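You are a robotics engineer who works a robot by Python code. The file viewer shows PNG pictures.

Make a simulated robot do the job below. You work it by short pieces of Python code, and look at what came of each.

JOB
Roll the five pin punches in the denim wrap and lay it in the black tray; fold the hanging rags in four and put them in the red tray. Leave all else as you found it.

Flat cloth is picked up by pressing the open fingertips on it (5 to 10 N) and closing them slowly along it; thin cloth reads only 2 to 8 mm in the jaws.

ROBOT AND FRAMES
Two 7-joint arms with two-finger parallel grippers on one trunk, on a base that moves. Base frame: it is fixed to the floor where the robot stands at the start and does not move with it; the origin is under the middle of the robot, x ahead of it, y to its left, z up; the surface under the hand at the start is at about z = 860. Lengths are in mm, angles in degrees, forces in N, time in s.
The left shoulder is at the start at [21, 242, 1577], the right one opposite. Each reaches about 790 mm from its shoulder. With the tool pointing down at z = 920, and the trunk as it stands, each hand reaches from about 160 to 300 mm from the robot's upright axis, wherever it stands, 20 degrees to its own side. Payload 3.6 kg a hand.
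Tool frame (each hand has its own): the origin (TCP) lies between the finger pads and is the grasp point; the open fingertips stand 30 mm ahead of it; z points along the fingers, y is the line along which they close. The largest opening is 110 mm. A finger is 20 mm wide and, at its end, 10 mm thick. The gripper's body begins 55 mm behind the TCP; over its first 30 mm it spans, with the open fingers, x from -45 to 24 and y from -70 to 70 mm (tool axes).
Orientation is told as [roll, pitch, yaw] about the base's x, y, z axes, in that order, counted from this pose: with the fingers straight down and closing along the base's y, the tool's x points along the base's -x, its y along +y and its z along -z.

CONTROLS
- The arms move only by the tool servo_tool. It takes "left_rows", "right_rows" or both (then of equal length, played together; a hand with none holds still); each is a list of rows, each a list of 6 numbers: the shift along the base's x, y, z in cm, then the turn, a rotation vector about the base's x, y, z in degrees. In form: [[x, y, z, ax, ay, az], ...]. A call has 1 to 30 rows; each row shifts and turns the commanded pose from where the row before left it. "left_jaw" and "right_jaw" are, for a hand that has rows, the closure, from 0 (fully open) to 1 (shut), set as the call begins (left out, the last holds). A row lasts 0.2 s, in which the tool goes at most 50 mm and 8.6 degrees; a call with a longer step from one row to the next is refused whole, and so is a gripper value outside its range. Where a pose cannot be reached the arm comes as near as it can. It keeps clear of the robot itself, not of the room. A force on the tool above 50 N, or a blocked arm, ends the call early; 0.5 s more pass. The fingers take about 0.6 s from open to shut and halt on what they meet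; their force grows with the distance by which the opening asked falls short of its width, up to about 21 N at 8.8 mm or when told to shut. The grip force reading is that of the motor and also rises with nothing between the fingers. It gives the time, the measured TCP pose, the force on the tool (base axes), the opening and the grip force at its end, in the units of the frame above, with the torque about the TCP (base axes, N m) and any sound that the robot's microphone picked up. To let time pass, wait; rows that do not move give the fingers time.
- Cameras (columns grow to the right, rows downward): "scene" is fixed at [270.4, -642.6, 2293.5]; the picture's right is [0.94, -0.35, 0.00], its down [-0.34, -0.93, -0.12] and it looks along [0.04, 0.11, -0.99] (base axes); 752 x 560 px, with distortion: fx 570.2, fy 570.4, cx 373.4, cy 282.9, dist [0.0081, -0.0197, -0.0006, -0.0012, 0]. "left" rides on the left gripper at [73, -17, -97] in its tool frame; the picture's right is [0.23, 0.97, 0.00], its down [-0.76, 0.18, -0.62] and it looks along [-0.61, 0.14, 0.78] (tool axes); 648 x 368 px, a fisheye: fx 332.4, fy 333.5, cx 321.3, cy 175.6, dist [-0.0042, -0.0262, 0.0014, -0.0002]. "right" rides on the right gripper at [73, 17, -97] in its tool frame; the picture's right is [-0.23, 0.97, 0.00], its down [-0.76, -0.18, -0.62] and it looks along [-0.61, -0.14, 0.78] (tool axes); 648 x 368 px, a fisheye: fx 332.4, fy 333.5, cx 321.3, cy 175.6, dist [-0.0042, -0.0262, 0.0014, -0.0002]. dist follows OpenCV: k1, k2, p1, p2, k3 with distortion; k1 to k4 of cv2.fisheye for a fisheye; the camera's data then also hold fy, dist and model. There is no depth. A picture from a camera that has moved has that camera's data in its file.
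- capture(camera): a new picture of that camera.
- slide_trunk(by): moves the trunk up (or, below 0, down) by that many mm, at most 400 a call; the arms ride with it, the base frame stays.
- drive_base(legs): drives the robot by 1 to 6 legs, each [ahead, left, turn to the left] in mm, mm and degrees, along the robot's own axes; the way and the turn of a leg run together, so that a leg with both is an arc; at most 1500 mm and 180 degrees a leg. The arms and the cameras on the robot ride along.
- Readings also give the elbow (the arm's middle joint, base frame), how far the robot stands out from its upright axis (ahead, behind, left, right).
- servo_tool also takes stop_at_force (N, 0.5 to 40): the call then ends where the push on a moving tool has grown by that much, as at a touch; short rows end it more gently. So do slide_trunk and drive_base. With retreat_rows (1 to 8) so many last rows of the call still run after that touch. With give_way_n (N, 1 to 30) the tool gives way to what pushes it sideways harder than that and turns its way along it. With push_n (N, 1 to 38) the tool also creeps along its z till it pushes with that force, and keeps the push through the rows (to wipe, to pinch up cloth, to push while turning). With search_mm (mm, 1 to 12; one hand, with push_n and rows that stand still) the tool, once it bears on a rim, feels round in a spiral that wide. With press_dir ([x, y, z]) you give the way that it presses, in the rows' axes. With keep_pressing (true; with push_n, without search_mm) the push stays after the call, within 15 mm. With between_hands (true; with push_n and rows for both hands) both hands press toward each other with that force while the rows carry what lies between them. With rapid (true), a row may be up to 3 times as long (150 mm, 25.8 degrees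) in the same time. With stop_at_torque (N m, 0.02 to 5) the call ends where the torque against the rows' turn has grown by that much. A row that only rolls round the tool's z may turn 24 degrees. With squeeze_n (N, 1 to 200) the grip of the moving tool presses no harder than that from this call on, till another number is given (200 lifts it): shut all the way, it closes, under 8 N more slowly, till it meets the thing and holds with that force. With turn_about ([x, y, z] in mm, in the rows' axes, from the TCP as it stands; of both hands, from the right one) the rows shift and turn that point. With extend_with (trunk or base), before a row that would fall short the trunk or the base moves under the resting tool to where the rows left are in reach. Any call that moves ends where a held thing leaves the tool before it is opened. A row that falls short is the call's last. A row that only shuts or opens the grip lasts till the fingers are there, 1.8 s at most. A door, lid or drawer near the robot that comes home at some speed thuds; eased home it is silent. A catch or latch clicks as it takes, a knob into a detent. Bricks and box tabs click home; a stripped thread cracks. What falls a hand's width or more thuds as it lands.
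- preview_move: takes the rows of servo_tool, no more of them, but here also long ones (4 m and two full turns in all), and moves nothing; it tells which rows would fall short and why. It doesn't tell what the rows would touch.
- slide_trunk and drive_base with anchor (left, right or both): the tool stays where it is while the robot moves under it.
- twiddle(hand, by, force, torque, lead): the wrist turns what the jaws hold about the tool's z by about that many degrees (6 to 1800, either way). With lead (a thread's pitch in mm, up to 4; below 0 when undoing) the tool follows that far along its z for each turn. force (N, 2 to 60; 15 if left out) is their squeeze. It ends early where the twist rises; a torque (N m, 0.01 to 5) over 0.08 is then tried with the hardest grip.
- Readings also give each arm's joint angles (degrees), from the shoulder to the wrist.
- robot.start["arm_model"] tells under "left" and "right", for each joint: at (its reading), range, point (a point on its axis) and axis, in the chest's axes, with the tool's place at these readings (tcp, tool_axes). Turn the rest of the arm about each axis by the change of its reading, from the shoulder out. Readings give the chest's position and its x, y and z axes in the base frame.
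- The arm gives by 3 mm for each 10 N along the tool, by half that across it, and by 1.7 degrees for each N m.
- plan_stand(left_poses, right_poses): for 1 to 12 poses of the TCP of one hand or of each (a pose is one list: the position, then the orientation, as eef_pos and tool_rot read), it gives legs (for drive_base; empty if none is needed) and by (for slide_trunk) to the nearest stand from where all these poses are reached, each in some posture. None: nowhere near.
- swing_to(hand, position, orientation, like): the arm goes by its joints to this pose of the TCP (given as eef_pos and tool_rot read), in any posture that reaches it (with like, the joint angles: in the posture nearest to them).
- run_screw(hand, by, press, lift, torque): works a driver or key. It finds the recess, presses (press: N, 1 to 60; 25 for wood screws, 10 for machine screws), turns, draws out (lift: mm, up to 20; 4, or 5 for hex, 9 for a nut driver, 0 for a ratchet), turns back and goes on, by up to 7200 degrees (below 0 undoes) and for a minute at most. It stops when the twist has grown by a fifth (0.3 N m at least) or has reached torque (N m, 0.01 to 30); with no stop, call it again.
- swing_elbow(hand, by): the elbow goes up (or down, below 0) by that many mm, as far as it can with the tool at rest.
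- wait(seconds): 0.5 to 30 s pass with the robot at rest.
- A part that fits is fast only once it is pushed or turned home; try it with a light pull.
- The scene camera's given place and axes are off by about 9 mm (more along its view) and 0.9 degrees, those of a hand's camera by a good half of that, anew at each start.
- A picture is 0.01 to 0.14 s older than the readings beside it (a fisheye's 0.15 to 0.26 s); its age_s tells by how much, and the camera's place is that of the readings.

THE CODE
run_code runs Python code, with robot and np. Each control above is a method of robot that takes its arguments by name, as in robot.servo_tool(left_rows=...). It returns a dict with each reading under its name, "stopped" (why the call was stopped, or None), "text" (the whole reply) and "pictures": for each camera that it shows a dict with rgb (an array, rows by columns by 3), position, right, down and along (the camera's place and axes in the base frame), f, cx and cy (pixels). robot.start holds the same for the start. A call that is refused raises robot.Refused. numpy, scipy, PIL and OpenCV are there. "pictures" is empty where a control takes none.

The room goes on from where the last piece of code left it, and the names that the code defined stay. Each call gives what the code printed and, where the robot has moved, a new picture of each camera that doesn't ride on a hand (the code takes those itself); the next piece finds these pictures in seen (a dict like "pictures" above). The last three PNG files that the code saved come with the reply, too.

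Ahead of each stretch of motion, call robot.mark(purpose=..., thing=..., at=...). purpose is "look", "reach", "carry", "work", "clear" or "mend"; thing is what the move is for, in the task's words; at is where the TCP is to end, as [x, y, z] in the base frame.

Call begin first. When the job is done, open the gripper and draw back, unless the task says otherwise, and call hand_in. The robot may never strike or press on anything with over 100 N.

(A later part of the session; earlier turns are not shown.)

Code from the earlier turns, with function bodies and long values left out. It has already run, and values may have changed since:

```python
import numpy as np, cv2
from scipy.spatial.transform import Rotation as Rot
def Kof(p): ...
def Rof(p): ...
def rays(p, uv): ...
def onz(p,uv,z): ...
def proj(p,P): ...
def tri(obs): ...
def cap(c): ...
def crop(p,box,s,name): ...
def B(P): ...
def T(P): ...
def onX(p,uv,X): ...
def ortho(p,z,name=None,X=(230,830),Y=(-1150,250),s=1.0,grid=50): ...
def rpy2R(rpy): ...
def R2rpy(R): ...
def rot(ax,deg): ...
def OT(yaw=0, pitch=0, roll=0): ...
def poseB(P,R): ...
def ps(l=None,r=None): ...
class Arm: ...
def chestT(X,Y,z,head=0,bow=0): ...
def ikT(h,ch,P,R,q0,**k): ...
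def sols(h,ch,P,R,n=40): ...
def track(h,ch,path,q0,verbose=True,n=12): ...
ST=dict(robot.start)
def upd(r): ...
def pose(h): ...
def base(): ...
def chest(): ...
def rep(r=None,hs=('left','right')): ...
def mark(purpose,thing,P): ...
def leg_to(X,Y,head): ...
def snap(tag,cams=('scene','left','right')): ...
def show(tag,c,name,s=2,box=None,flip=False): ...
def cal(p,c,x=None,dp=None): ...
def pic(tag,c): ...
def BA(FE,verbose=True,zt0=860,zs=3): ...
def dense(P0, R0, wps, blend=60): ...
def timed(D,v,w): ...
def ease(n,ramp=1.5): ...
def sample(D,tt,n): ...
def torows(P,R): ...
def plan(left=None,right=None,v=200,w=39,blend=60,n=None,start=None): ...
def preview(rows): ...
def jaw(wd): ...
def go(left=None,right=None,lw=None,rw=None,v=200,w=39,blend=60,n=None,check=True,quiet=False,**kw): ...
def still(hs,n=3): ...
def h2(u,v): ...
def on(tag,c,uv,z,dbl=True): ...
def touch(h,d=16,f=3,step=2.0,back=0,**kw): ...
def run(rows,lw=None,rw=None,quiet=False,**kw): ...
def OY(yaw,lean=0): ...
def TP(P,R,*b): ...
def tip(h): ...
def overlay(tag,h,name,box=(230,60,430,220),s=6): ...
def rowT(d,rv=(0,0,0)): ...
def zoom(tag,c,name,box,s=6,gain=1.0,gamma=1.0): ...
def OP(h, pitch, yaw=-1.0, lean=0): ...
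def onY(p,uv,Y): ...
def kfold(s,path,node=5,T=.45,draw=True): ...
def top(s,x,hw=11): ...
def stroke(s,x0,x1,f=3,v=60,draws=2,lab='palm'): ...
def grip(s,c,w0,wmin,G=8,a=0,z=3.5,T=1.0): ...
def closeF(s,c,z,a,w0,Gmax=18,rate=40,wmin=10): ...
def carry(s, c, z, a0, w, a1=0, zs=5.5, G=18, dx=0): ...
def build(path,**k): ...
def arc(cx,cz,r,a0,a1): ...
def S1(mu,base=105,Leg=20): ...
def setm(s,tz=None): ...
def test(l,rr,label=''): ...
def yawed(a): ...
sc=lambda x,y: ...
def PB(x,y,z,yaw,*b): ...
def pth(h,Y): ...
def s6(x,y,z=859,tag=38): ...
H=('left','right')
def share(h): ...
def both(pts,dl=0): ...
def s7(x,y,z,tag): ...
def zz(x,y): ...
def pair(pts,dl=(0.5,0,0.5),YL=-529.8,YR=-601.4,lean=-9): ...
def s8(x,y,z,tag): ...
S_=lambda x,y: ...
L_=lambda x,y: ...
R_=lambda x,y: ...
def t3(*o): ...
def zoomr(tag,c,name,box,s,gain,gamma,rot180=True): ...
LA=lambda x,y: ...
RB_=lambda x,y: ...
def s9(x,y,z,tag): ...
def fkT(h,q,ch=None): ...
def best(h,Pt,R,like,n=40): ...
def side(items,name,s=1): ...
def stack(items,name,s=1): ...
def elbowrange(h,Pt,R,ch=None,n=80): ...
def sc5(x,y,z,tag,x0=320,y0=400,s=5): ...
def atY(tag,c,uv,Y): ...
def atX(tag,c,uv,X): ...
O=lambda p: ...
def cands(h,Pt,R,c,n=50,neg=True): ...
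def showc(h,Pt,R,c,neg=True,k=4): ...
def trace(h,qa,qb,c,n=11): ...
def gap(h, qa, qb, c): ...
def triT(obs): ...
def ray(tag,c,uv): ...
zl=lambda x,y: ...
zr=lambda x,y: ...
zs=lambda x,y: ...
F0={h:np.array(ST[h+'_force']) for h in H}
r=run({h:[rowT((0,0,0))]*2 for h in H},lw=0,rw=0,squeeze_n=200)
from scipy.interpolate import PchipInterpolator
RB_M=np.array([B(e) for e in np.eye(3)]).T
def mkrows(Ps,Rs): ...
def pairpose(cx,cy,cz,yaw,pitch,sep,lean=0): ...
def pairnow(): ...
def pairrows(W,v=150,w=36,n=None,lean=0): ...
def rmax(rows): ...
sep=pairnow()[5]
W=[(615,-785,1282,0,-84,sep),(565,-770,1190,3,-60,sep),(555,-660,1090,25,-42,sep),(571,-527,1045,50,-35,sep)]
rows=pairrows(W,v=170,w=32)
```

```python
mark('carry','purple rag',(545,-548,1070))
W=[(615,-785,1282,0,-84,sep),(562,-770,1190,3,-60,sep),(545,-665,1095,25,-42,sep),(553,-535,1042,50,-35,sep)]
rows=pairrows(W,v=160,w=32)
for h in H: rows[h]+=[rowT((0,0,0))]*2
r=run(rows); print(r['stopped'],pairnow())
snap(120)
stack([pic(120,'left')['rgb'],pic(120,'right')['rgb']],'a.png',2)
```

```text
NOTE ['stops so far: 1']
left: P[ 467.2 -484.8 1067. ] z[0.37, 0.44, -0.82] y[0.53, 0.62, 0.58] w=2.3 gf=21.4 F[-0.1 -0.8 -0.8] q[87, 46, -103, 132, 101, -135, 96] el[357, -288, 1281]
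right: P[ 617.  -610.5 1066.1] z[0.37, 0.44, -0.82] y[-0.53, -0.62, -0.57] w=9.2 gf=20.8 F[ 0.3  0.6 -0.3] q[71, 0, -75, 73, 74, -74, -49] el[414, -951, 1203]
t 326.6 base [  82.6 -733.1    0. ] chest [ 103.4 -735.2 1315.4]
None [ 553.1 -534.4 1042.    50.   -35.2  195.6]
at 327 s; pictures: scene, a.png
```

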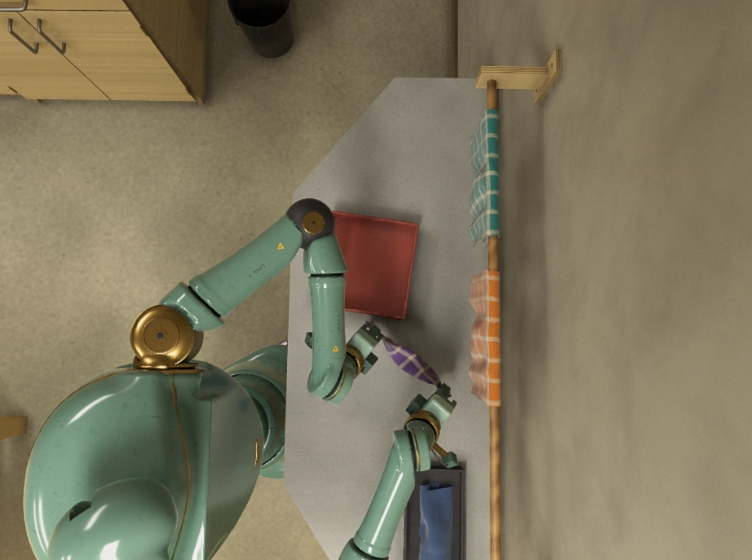

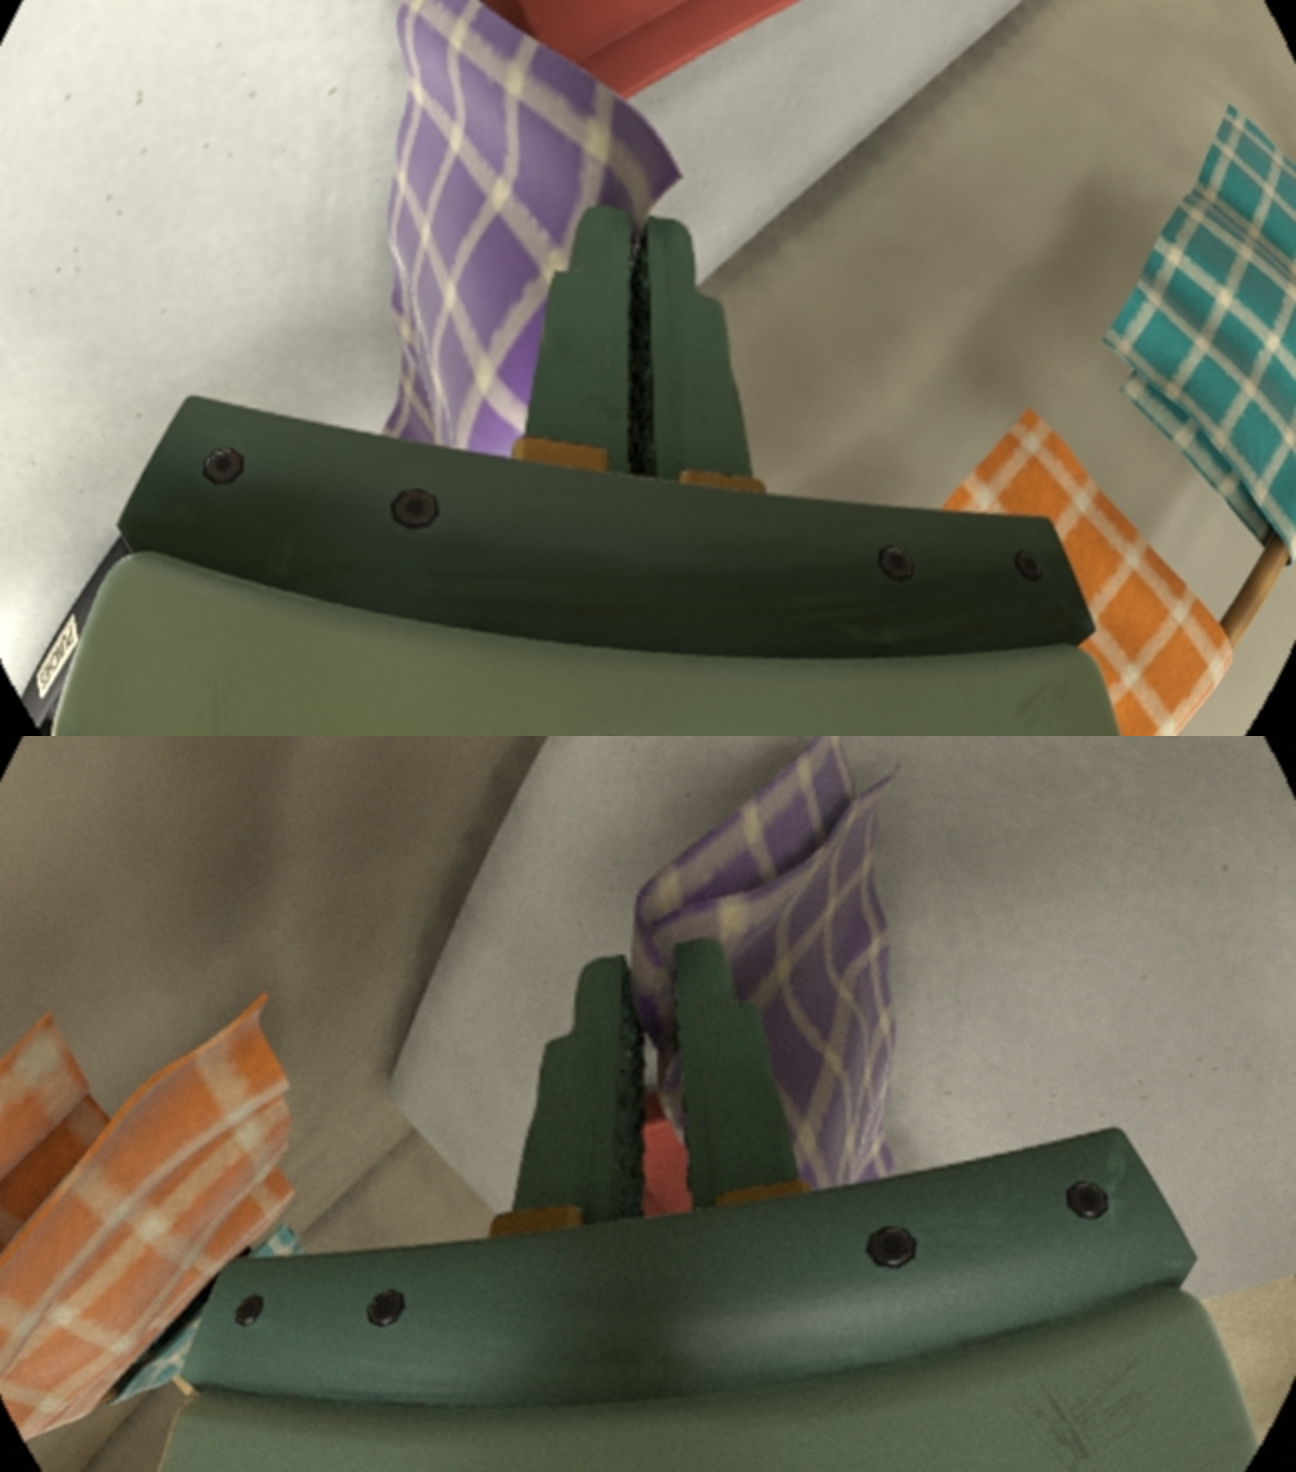

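```python
mark('work','purple rag',(428,-700,894))
W=[(533,-562,1010,50,-33,sep),(493,-618,945,50,-26,sep),(458,-664,886,50,-18,sep),(434,-695,865.5,50,-14,sep)]
rows=pairrows(W,v=105,w=30)
print(rmax(rows),preview(rows))
r=run(rows); print(r['stopped'],pairnow())
snap(121)
stack([pic(121,'left')['rgb'],pic(121,'right')['rgb']],'a.png',2)
side([pic(121,'scene')['rgb'][310:490,290:470]],'c.png',6)
```

```text
{'left': (14, 20, np.float64(2.1)), 'right': (14, 20, np.float64(2.1))} every row is in reach
NOTE ['stops so far: 1']
left: P[ 354.3 -637.9  895.9] z[0.15, 0.18, -0.97] y[0.62, 0.74, 0.24] w=2.3 gf=21.3 F[-0.1 -0.5  0.3] q[58, 24, -104, 118, 80, -116, 100] el[359, -391, 1138]
right: P[ 504.3 -763.6  895.2] z[0.15, 0.18, -0.97] y[-0.62, -0.75, -0.24] w=9.2 gf=21.1 F[ 0.1  0.5 -0.3] q[57, 21, -87, 92, 73, -82, -43] el[367, -1061, 1138]
t 330.2 base [  82.6 -733.1    0. ] chest [ 102.8 -735.5 1316.3]
None [ 433.9 -695.2  866.4   50.1  -13.8  195.7]
at 330 s; pictures: scene, a.png, c.png
```

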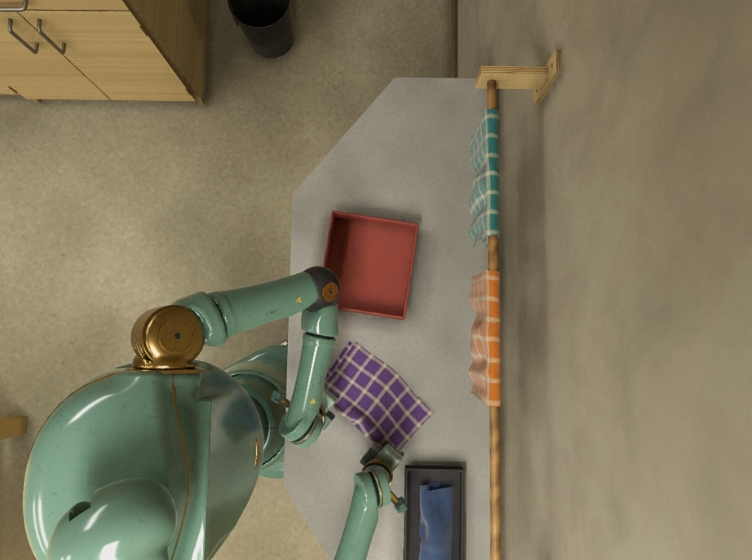

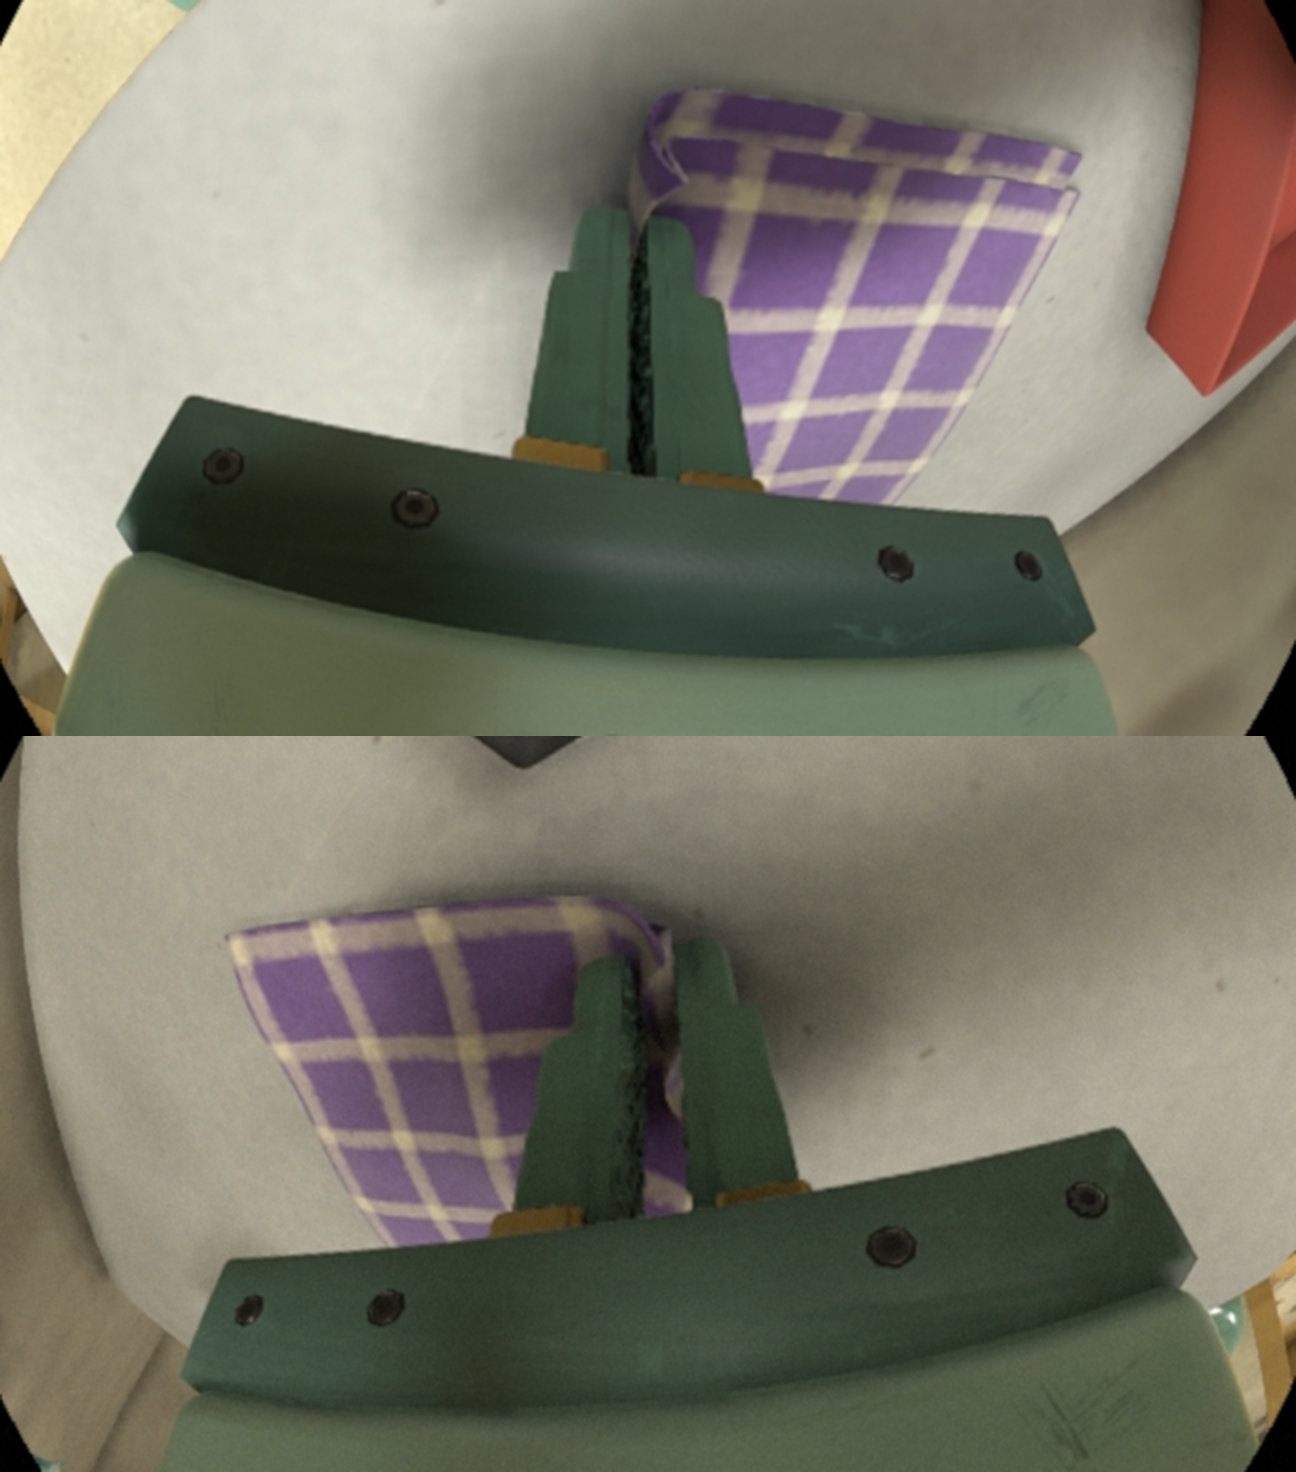

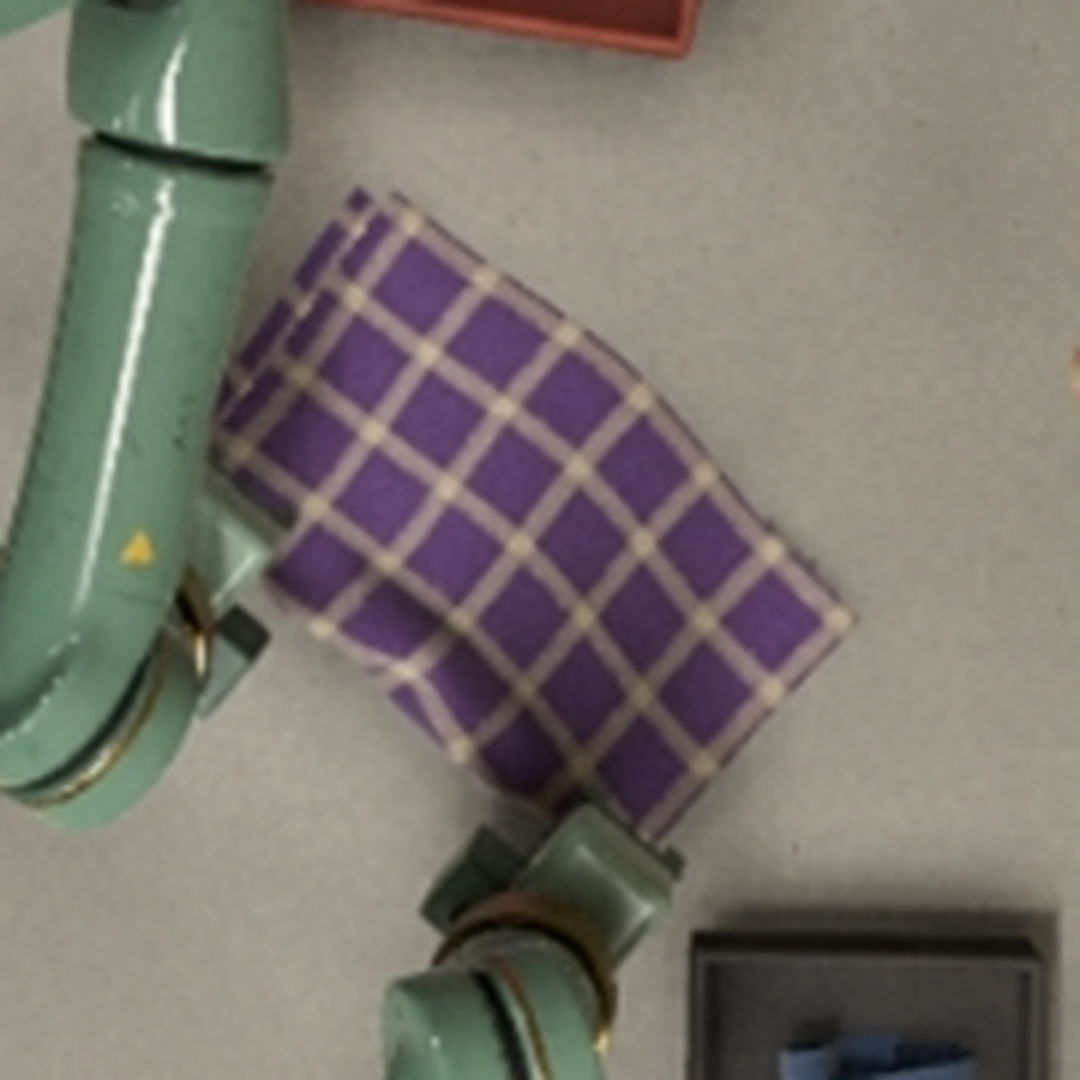

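```python
def nl(yaw): return np.array([np.cos(np.radians(yaw)),np.sin(np.radians(yaw)),0]),np.array([-np.sin(np.radians(yaw)),np.cos(np.radians(yaw)),0])
mark('clear','purple rag',(420,-712,915))
rows=pairrows([(431,-698.5,868,50,-8,sep),(421,-710,871,50,-3,sep),(418,-714,890,50,0,sep)],v=50,w=25)
r=run(rows,lw=40,rw=40)
snap(122)
g6=lambda x,y,z=859,tag=122: sc5(x,y,z,tag,290,310,6)
for p in [(392,190),(358,187),(857,620),(225,385),(235,420),(655,840),(640,390)]: print(p,g6(*p))
stack([pic(122,'left')['rgb'],pic(122,'right')['rgb']],'a.png',2)
side([pic(122,'scene')['rgb'][310:490,290:470]],'c.png',6)
```

```text
NOTE ['stops so far: 1']
left: P[ 343.6 -650.7  918.6] z[0.0, 0.0, -1.0] y[0.64, 0.76, 0.01] w=40.3 gf=0.1 F[0.2 0.2 0.1] q[58, 30, -98, 122, 83, -105, 89] el[352, -365, 1146]
right: P[ 492.7 -776.3  920. ] z[0.0, 0.01, -1.0] y[-0.64, -0.76, -0.01] w=40.3 gf=0.0 F[ 0.2  0.3 -0.5] q[64, 17, -89, 90, 91, -98, -36] el[390, -1043, 1164]
t 331.8 base [  82.6 -733.1    0. ] chest [ 102.9 -735.2 1316.3]
(392, 190) [ 425.5 -493.9  859. ]
(358, 187) [ 411.3 -492.9  859. ]
(857, 620) [ 619.5 -667.2  859. ]
(225, 385) [ 357.7 -575.1  859. ]
(235, 420) [ 362.1 -589.4  859. ]
(655, 840) [ 537.2 -756.4  859. ]
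(640, 390) [ 529.5 -575.   859. ]
at 332 s; pictures: scene, a.png, c.png
```

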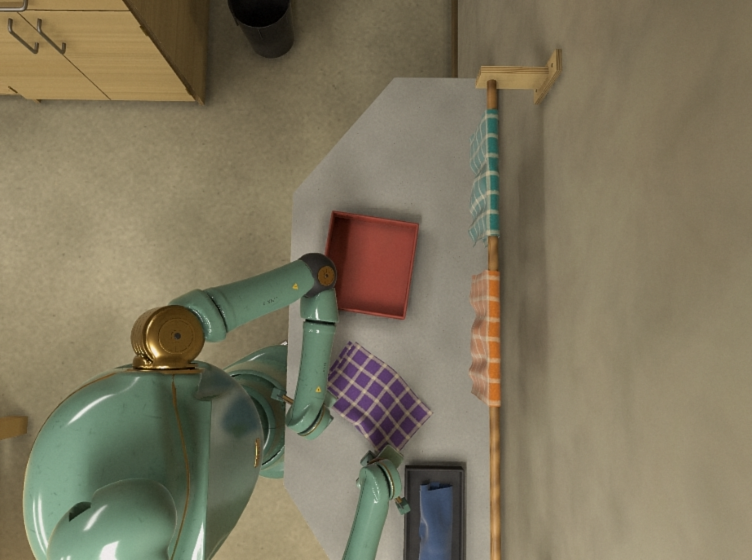

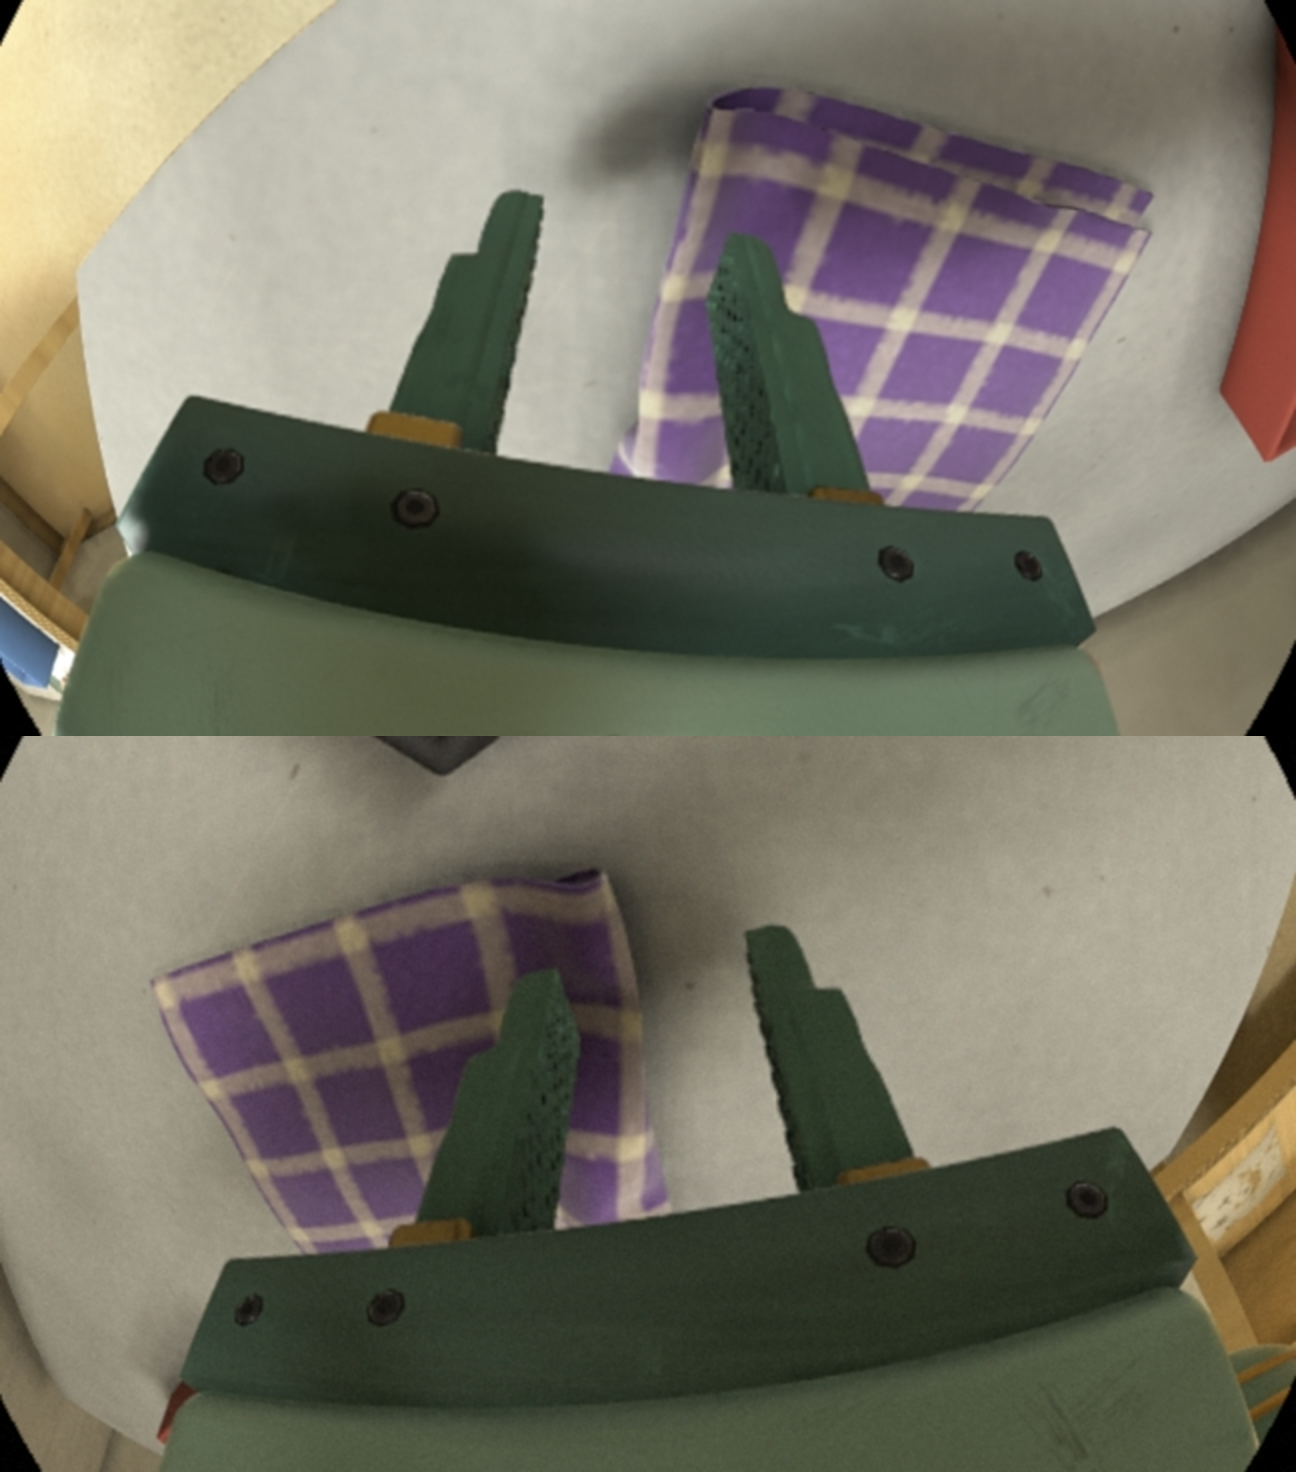

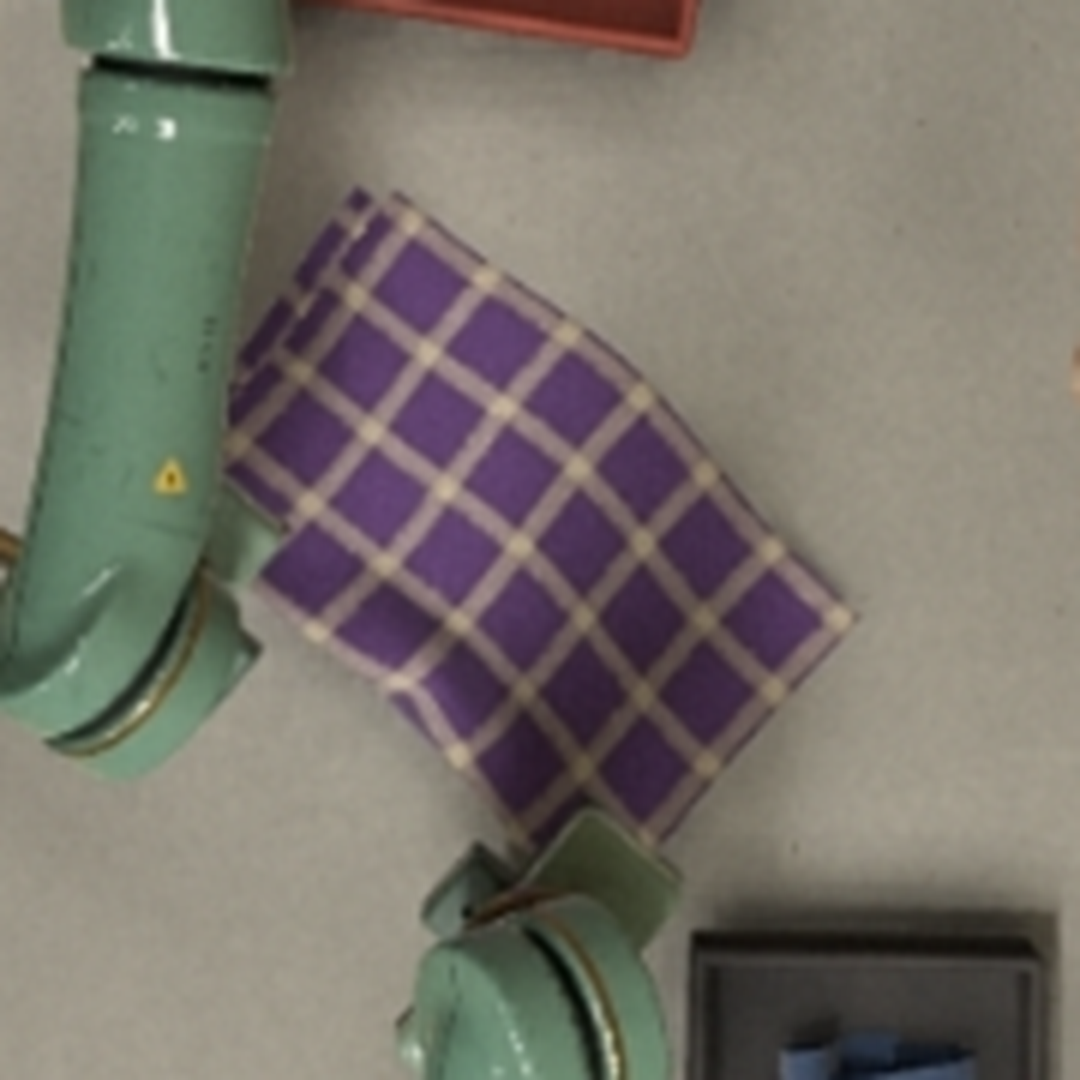

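```python
A_=g6(640,395); B_=g6(400,685,865); print(A_,B_,g6(520,545))
print('hand cams',on(122,'left',[(1152,193),(1150,232)],859),on(122,'left',[(712,100)],868),on(122,'right',[(152,245)],859),on(122,'right',[(603,136)],868))
u=(A_-B_); u[2]=0; Ln=np.linalg.norm(u); u/=Ln; lft=np.array([-u[1],u[0],0]); print(Ln,np.degrees(np.arctan2(u[1],u[0])))
PL=A_+lft*10-u*9; PR=B_+lft*10+u*13
cC=(PL+PR)/2; yC=np.degrees(np.arctan2(u[1],u[0]))-90; sC=np.linalg.norm((PL-PR)[:2]); print(PL,PR,yC,sC)
mark('reach','purple rag',(cC[0],cC[1],892))
rows=pairrows([(440,-680,903,20,0,175),(cC[0]-3,cC[1]-5,900,yC+8,0,sC+4),(cC[0],cC[1],878,yC,0,sC),(cC[0],cC[1],864,yC,0,sC)],v=120,w=38)
print(rmax(rows),preview(rows))
r=run(rows,lw=36,rw=36); print(r['stopped'],pairnow())
F0={h:np.array(ST[h+'_force']) for h in H}; M0={h:np.array(ST[h+'_torque']) for h in H}
snap(123)
stack([pic(123,'left')['rgb'],pic(123,'right')['rgb']],'a.png',2)
```

```text
[ 529.5 -577.   859. ] [ 432.3 -695.   865. ] [ 480.6 -638.7  859. ]
hand cams [[ 415.6 -492.8  859. ]
 [ 431.3 -494.4  859. ]] [[ 330.4 -620.3  868. ]] [[ 624.1 -669.3  859. ]] [[ 516.  -784.9  868. ]]
152.86325042498345 50.51441070419807
[ 516.1 -577.6  859. ] [ 432.9 -678.6  865. ] -39.48558929580193 130.86325042498353
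{'left': (14, 23, np.float64(7.6)), 'right': (14, 23, np.float64(7.6))} every row is in reach
NOTE ['stops so far: 1']
left: P[ 515.8 -578.   894.6] z[-0.0, 0.0, -1.0] y[0.77, -0.64, -0.0] w=36.3 gf=0.0 F[-0.1  0.1 -0.3] q[61, 33, -88, 90, 89, -90, -42] el[359, -350, 1169]
right: P[ 432.9 -678.8  894.2] z[-0.0, -0.0, -1.0] y[-0.77, 0.63, 0.0] w=36.3 gf=0.3 F[0.1 0.3 0.4] q[62, 2, -96, 83, 88, -96, 64] el[388, -957, 1149]
t 335.1 base [  82.6 -733.1    0. ] chest [ 102.8 -735.4 1316.3]
None [ 474.2 -628.4  864.4  -39.4    0.2  130.6]
at 335 s; pictures: scene, a.png
```

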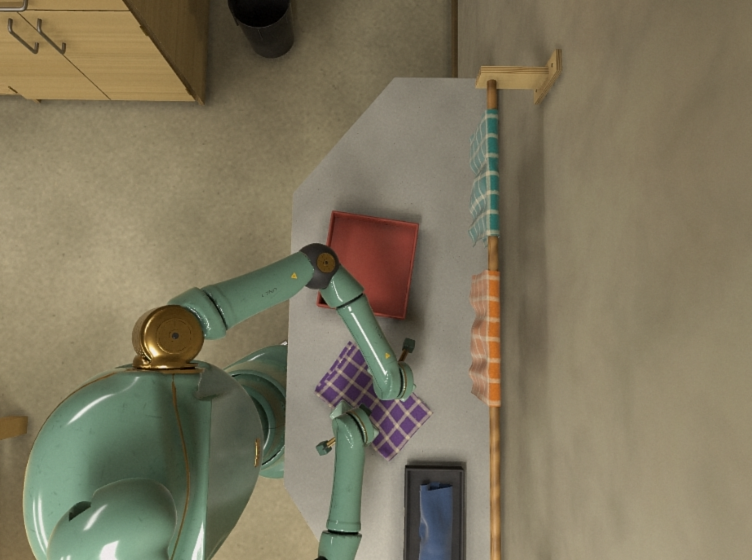

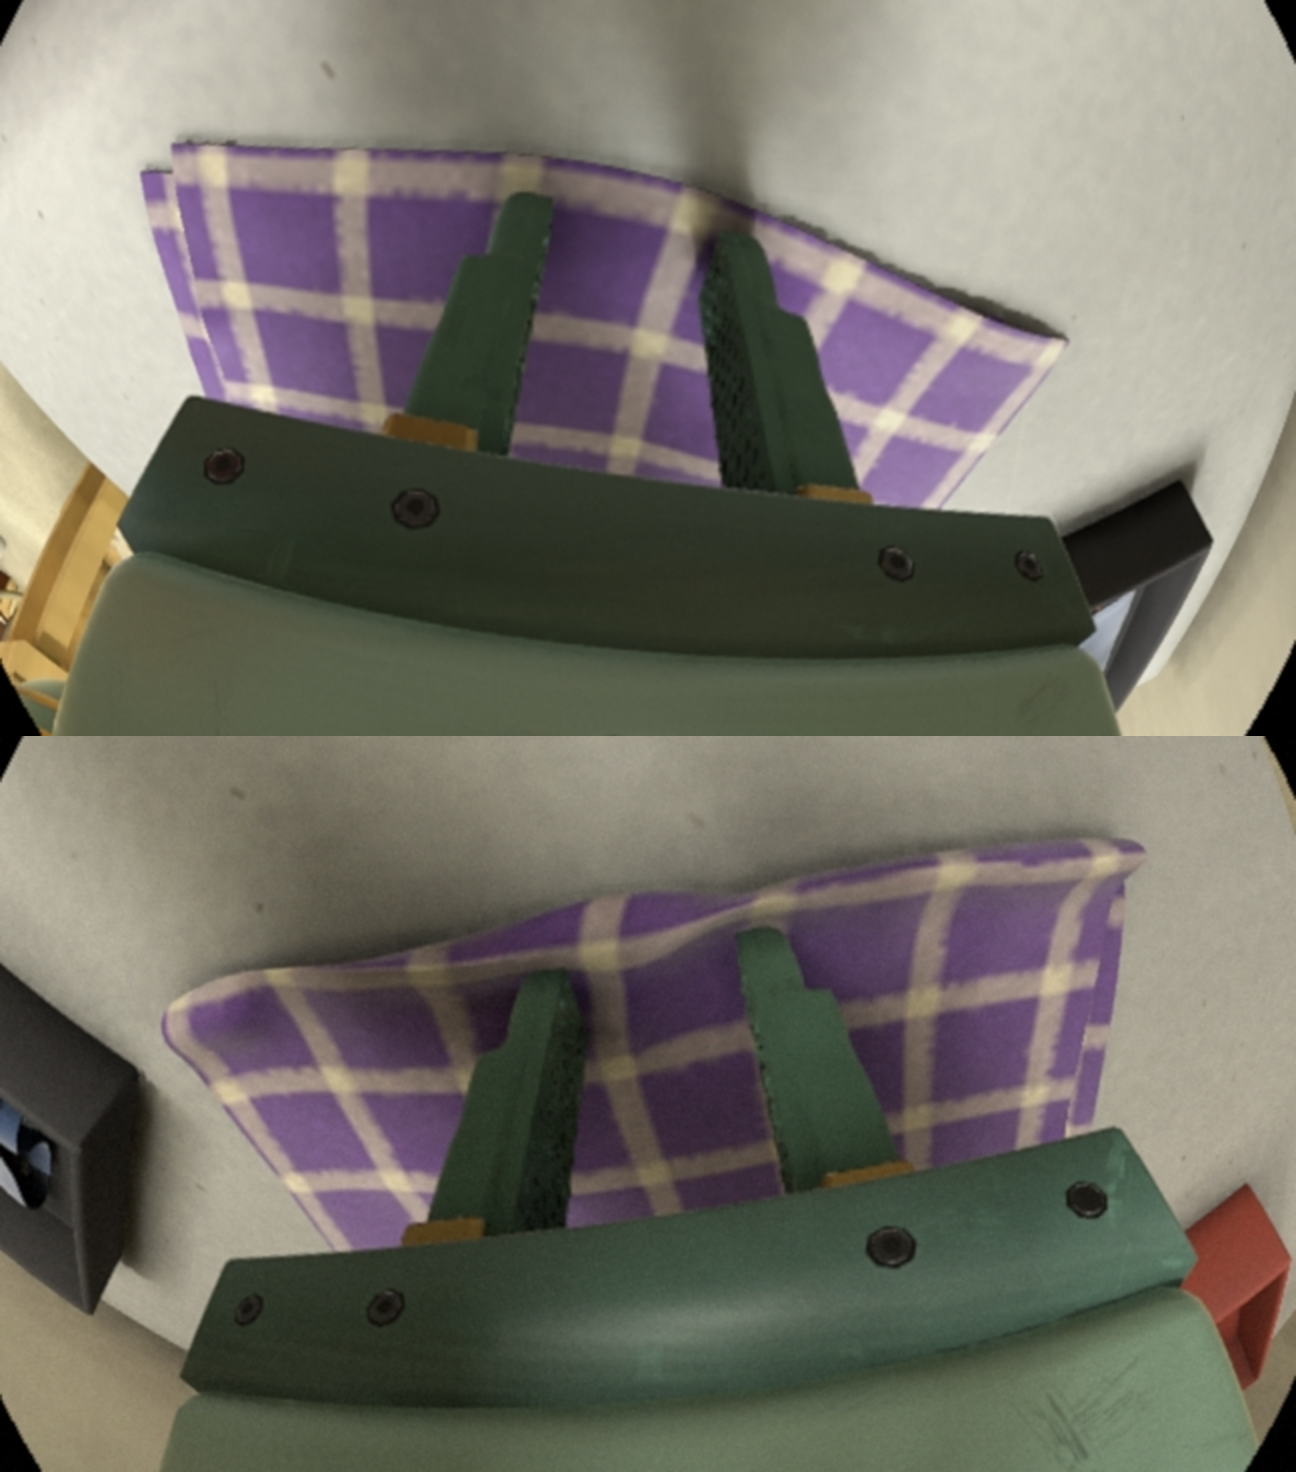

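```python
def load(h):
    F=T(np.array(ST[h+'_force'])-F0[h]); M=T(np.array(ST[h+'_torque'])-M0[h])*1000
    # contact 30 mm under the TCP
    dx=(-M[1]-30*F[0])/F[2]; dy=(M[0]-30*F[1])/F[2]
    n_,l_=nl(pairnow()[3]); d=np.array([dx,dy,0])
    return h,F.round(1),'along n',round(float(d@n_),1),'along l',round(float(d@l_),1),'z',round(float(tip(h)[2]),1)
n_,l_=nl(yC)
rows={'left':[rowT(-4*l_+np.array([0,0,-1.5])),rowT((0,0,-2))]+[rowT((0,0,0))]*4,'right':[rowT((0,0,-1.5)),rowT((0,0,-2))]+[rowT((0,0,0))]*4}
r=run(rows,push_n=7,press_dir=[0,0,-1])
for h in H: print(load(h),share(h))
```

```text
NOTE ['stops so far: 1']
left: P[ 513.6 -581.2  890.3] z[-0.0, 0.0, -1.0] y[0.77, -0.63, -0.0] w=36.3 gf=0.1 F[0.5 1.3 6.9] q[61, 32, -88, 90, 88, -90, -42] el[359, -352, 1166]
right: P[ 433.  -678.6  890.7] z[-0.0, -0.0, -1.0] y[-0.77, 0.63, 0.0] w=36.3 gf=0.0 F[-0.4 -1.2  6.1] q[61, 1, -96, 82, 88, -96, 63] el[386, -956, 1147]
t 336.4 base [  82.6 -733.1    0. ] chest [ 102.3 -735.7 1316. ]
('left', array([0.6, 1.2, 7.2]), 'along n', 0.7, 'along l', -3.6, 'z', 860.3) ('F', array([0.5, 1.3, 6.9]), 'load centre dX,dY', np.float64(-0.2), np.float64(-6.3))
('right', array([-0.5, -1.5,  5.7]), 'along n', -2.0, 'along l', -4.9, 'z', 860.7) ('F', array([-0.4, -1.2,  6.1]), 'load centre dX,dY', np.float64(-1.2), np.float64(-12.8))
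at 336 s; pictures: scene
```

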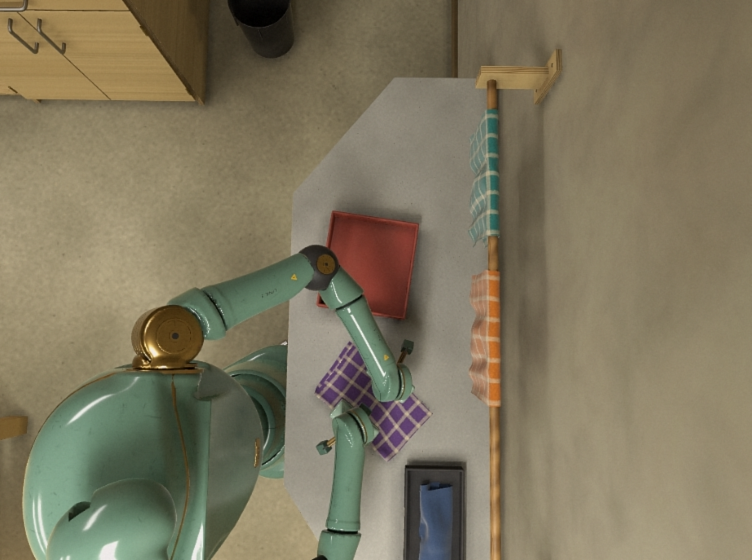

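```python
mark('work','purple rag',(cC[0],cC[1],890))
for w in (24,12,0):
    r=run({h:[rowT((0,0,0))]*2 for h in H},lw=w,rw=w,push_n=7,press_dir=[0,0,-1],quiet=(w>0))
snap(124)
stack([pic(124,'left')['rgb'],pic(124,'right')['rgb']],'a.png',2)
```

```text
NOTE ['stops so far: 1']
NOTE ['stops so far: 1']
NOTE ['stops so far: 1']
left: P[ 513.5 -581.7  890.3] z[-0.0, -0.0, -1.0] y[0.77, -0.64, -0.0] w=3.3 gf=3.4 F[-1.1  1.   7. ] q[61, 32, -88, 90, 89, -90, -42] el[359, -353, 1166]
right: P[ 432.4 -678.   890.8] z[-0.0, 0.0, -1.0] y[-0.77, 0.64, 0.01] w=5.0 gf=2.2 F[0.6 0.8 7.4] q[61, 2, -96, 82, 88, -95, 64] el[386, -957, 1147]
t 343.9 base [  82.6 -733.1    0. ] chest [ 102.  -735.4 1316.1]
at 344 s; pictures: scene, a.png
```

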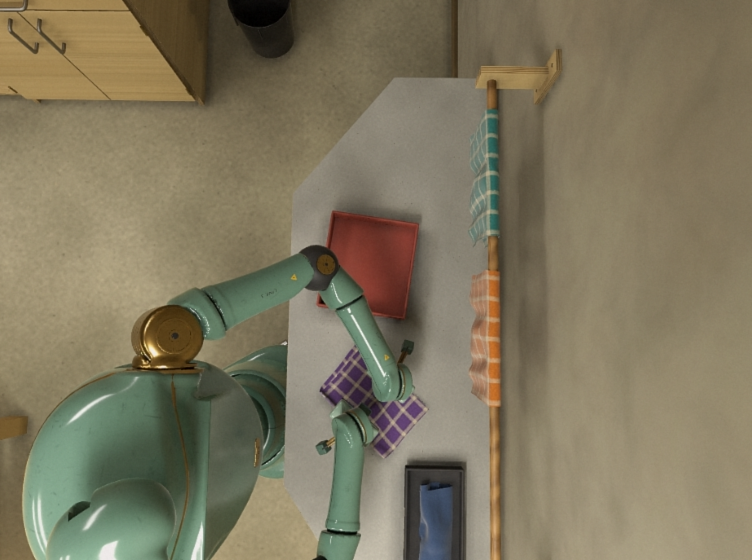

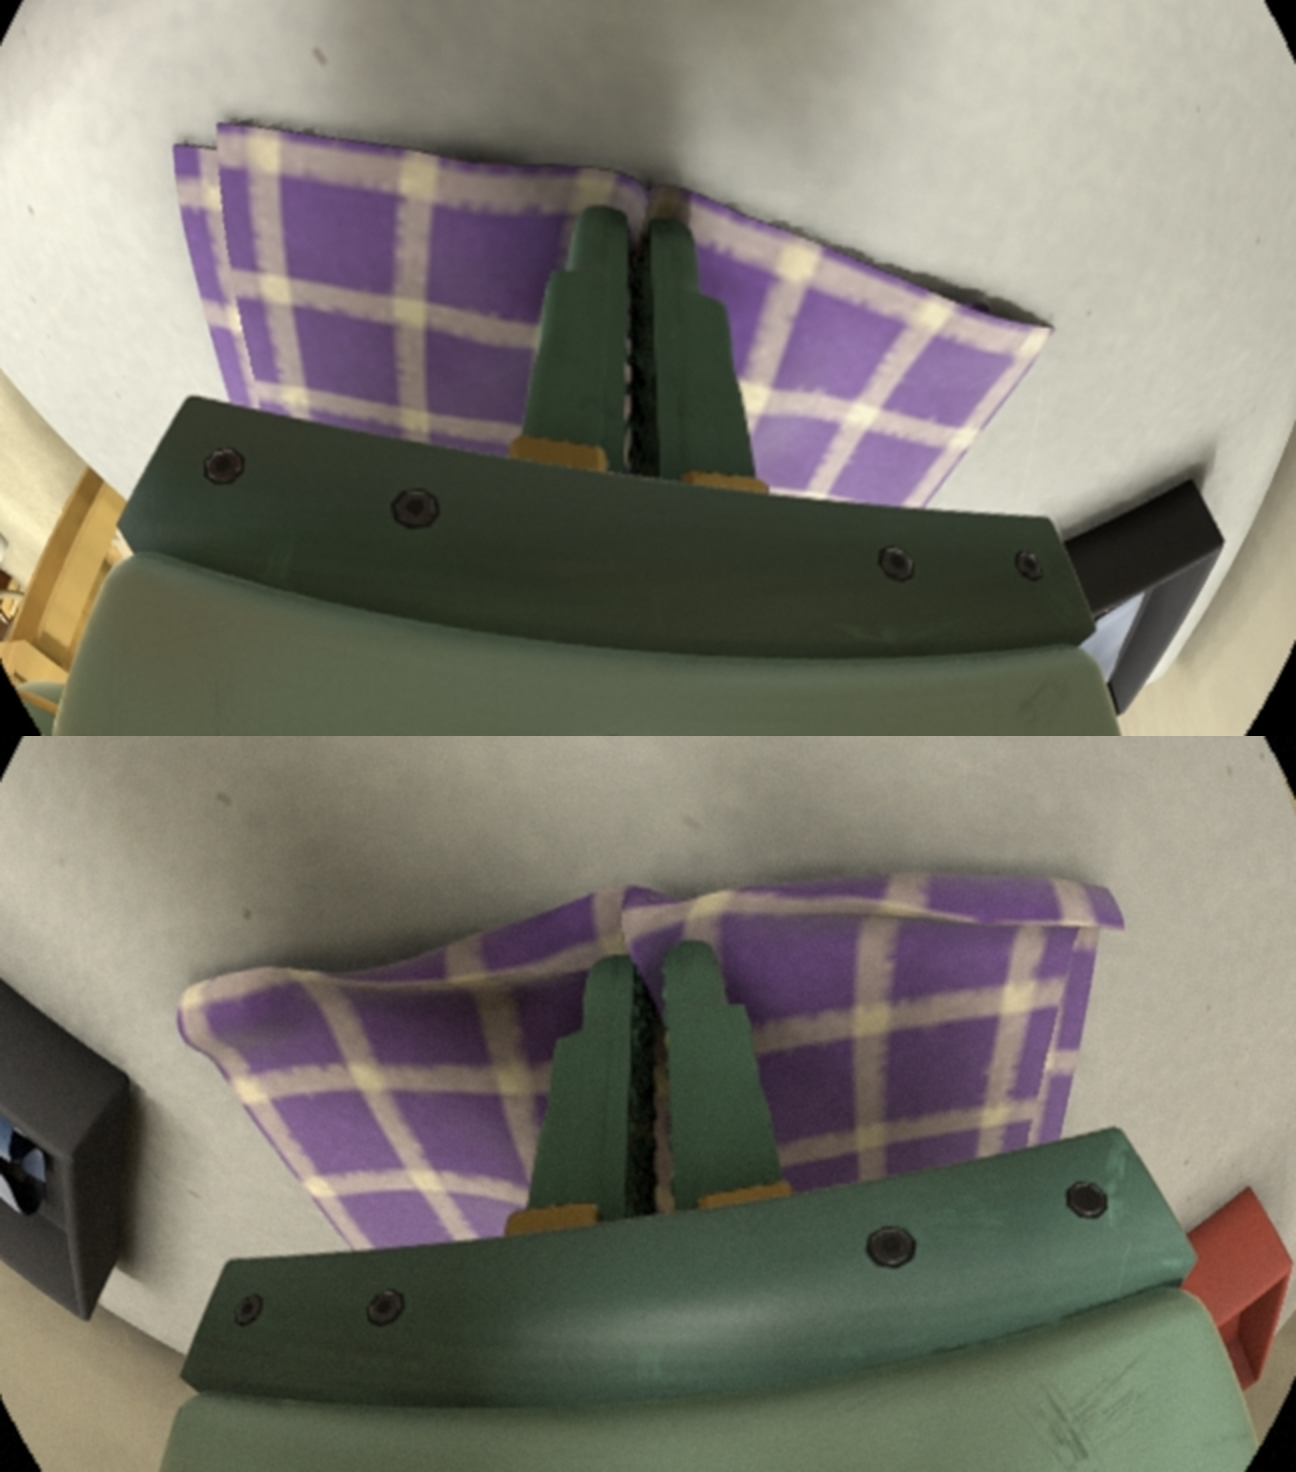

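```python
r=run({h:[rowT((0,0,1.5)),rowT((0,0,1.5))] for h in H},lw=0,rw=0)
p=pairnow(); sC=p[5]
mark('work','purple rag',(p[0],p[1],1035))
rows=pairrows([(p[0],p[1],920,p[3],0,sC+1),(p[0],p[1],1005,p[3]+4,-6,sC+1)],v=100)
print(rmax(rows),preview(rows))
r=run(rows); print(r['stopped'],pairnow())
snap(125)
stack([pic(125,'left')['rgb'],pic(125,'right')['rgb']],'a.png',2)
side([pic(125,'scene')['rgb'][310:490,290:470]],'c.png',5)
```

```text
NOTE ['stops so far: 1']
left: P[ 513.3 -581.6  890.7] z[-0.0, -0.0, -1.0] y[0.77, -0.64, -0.0] w=3.0 gf=2.7 F[0.  0.  1.9] q[61, 32, -88, 90, 89, -90, -42] el[359, -352, 1166]
right: P[ 432.7 -679.4  891. ] z[-0.0, 0.0, -1.0] y[-0.77, 0.64, 0.01] w=2.6 gf=20.8 F[0.2 0.7 0.7] q[61, 2, -96, 83, 88, -95, 64] el[386, -958, 1147]
t 344.9 base [  82.6 -733.1    0. ] chest [ 103.  -735.3 1316.1]
{'left': (9, 19, np.float64(2.2)), 'right': (9, 19, np.float64(2.2))} every row is in reach
NOTE ['stops so far: 1']
left: P[ 507.9 -576.3 1034.6] z[0.09, -0.06, -0.99] y[0.81, -0.58, 0.11] w=3.0 gf=2.9 F[ 0.  -0.4  0. ] q[75, 42, -85, 112, 102, -101, -25] el[362, -307, 1239]
right: P[ 433.3 -680.9 1034.6] z[0.08, -0.06, -0.99] y[-0.81, 0.58, -0.1] w=2.3 gf=20.9 F[ 0.6  0.3 -0.4] q[81, 2, -95, 99, 109, -110, 79] el[428, -957, 1248]
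t 347.2 base [  82.6 -733.1    0. ] chest [ 103.2 -735.4 1316.1]
None [ 473.2 -630.4 1004.8  -35.5   -6.   128.7]
at 347 s; pictures: scene, a.png, c.png
```

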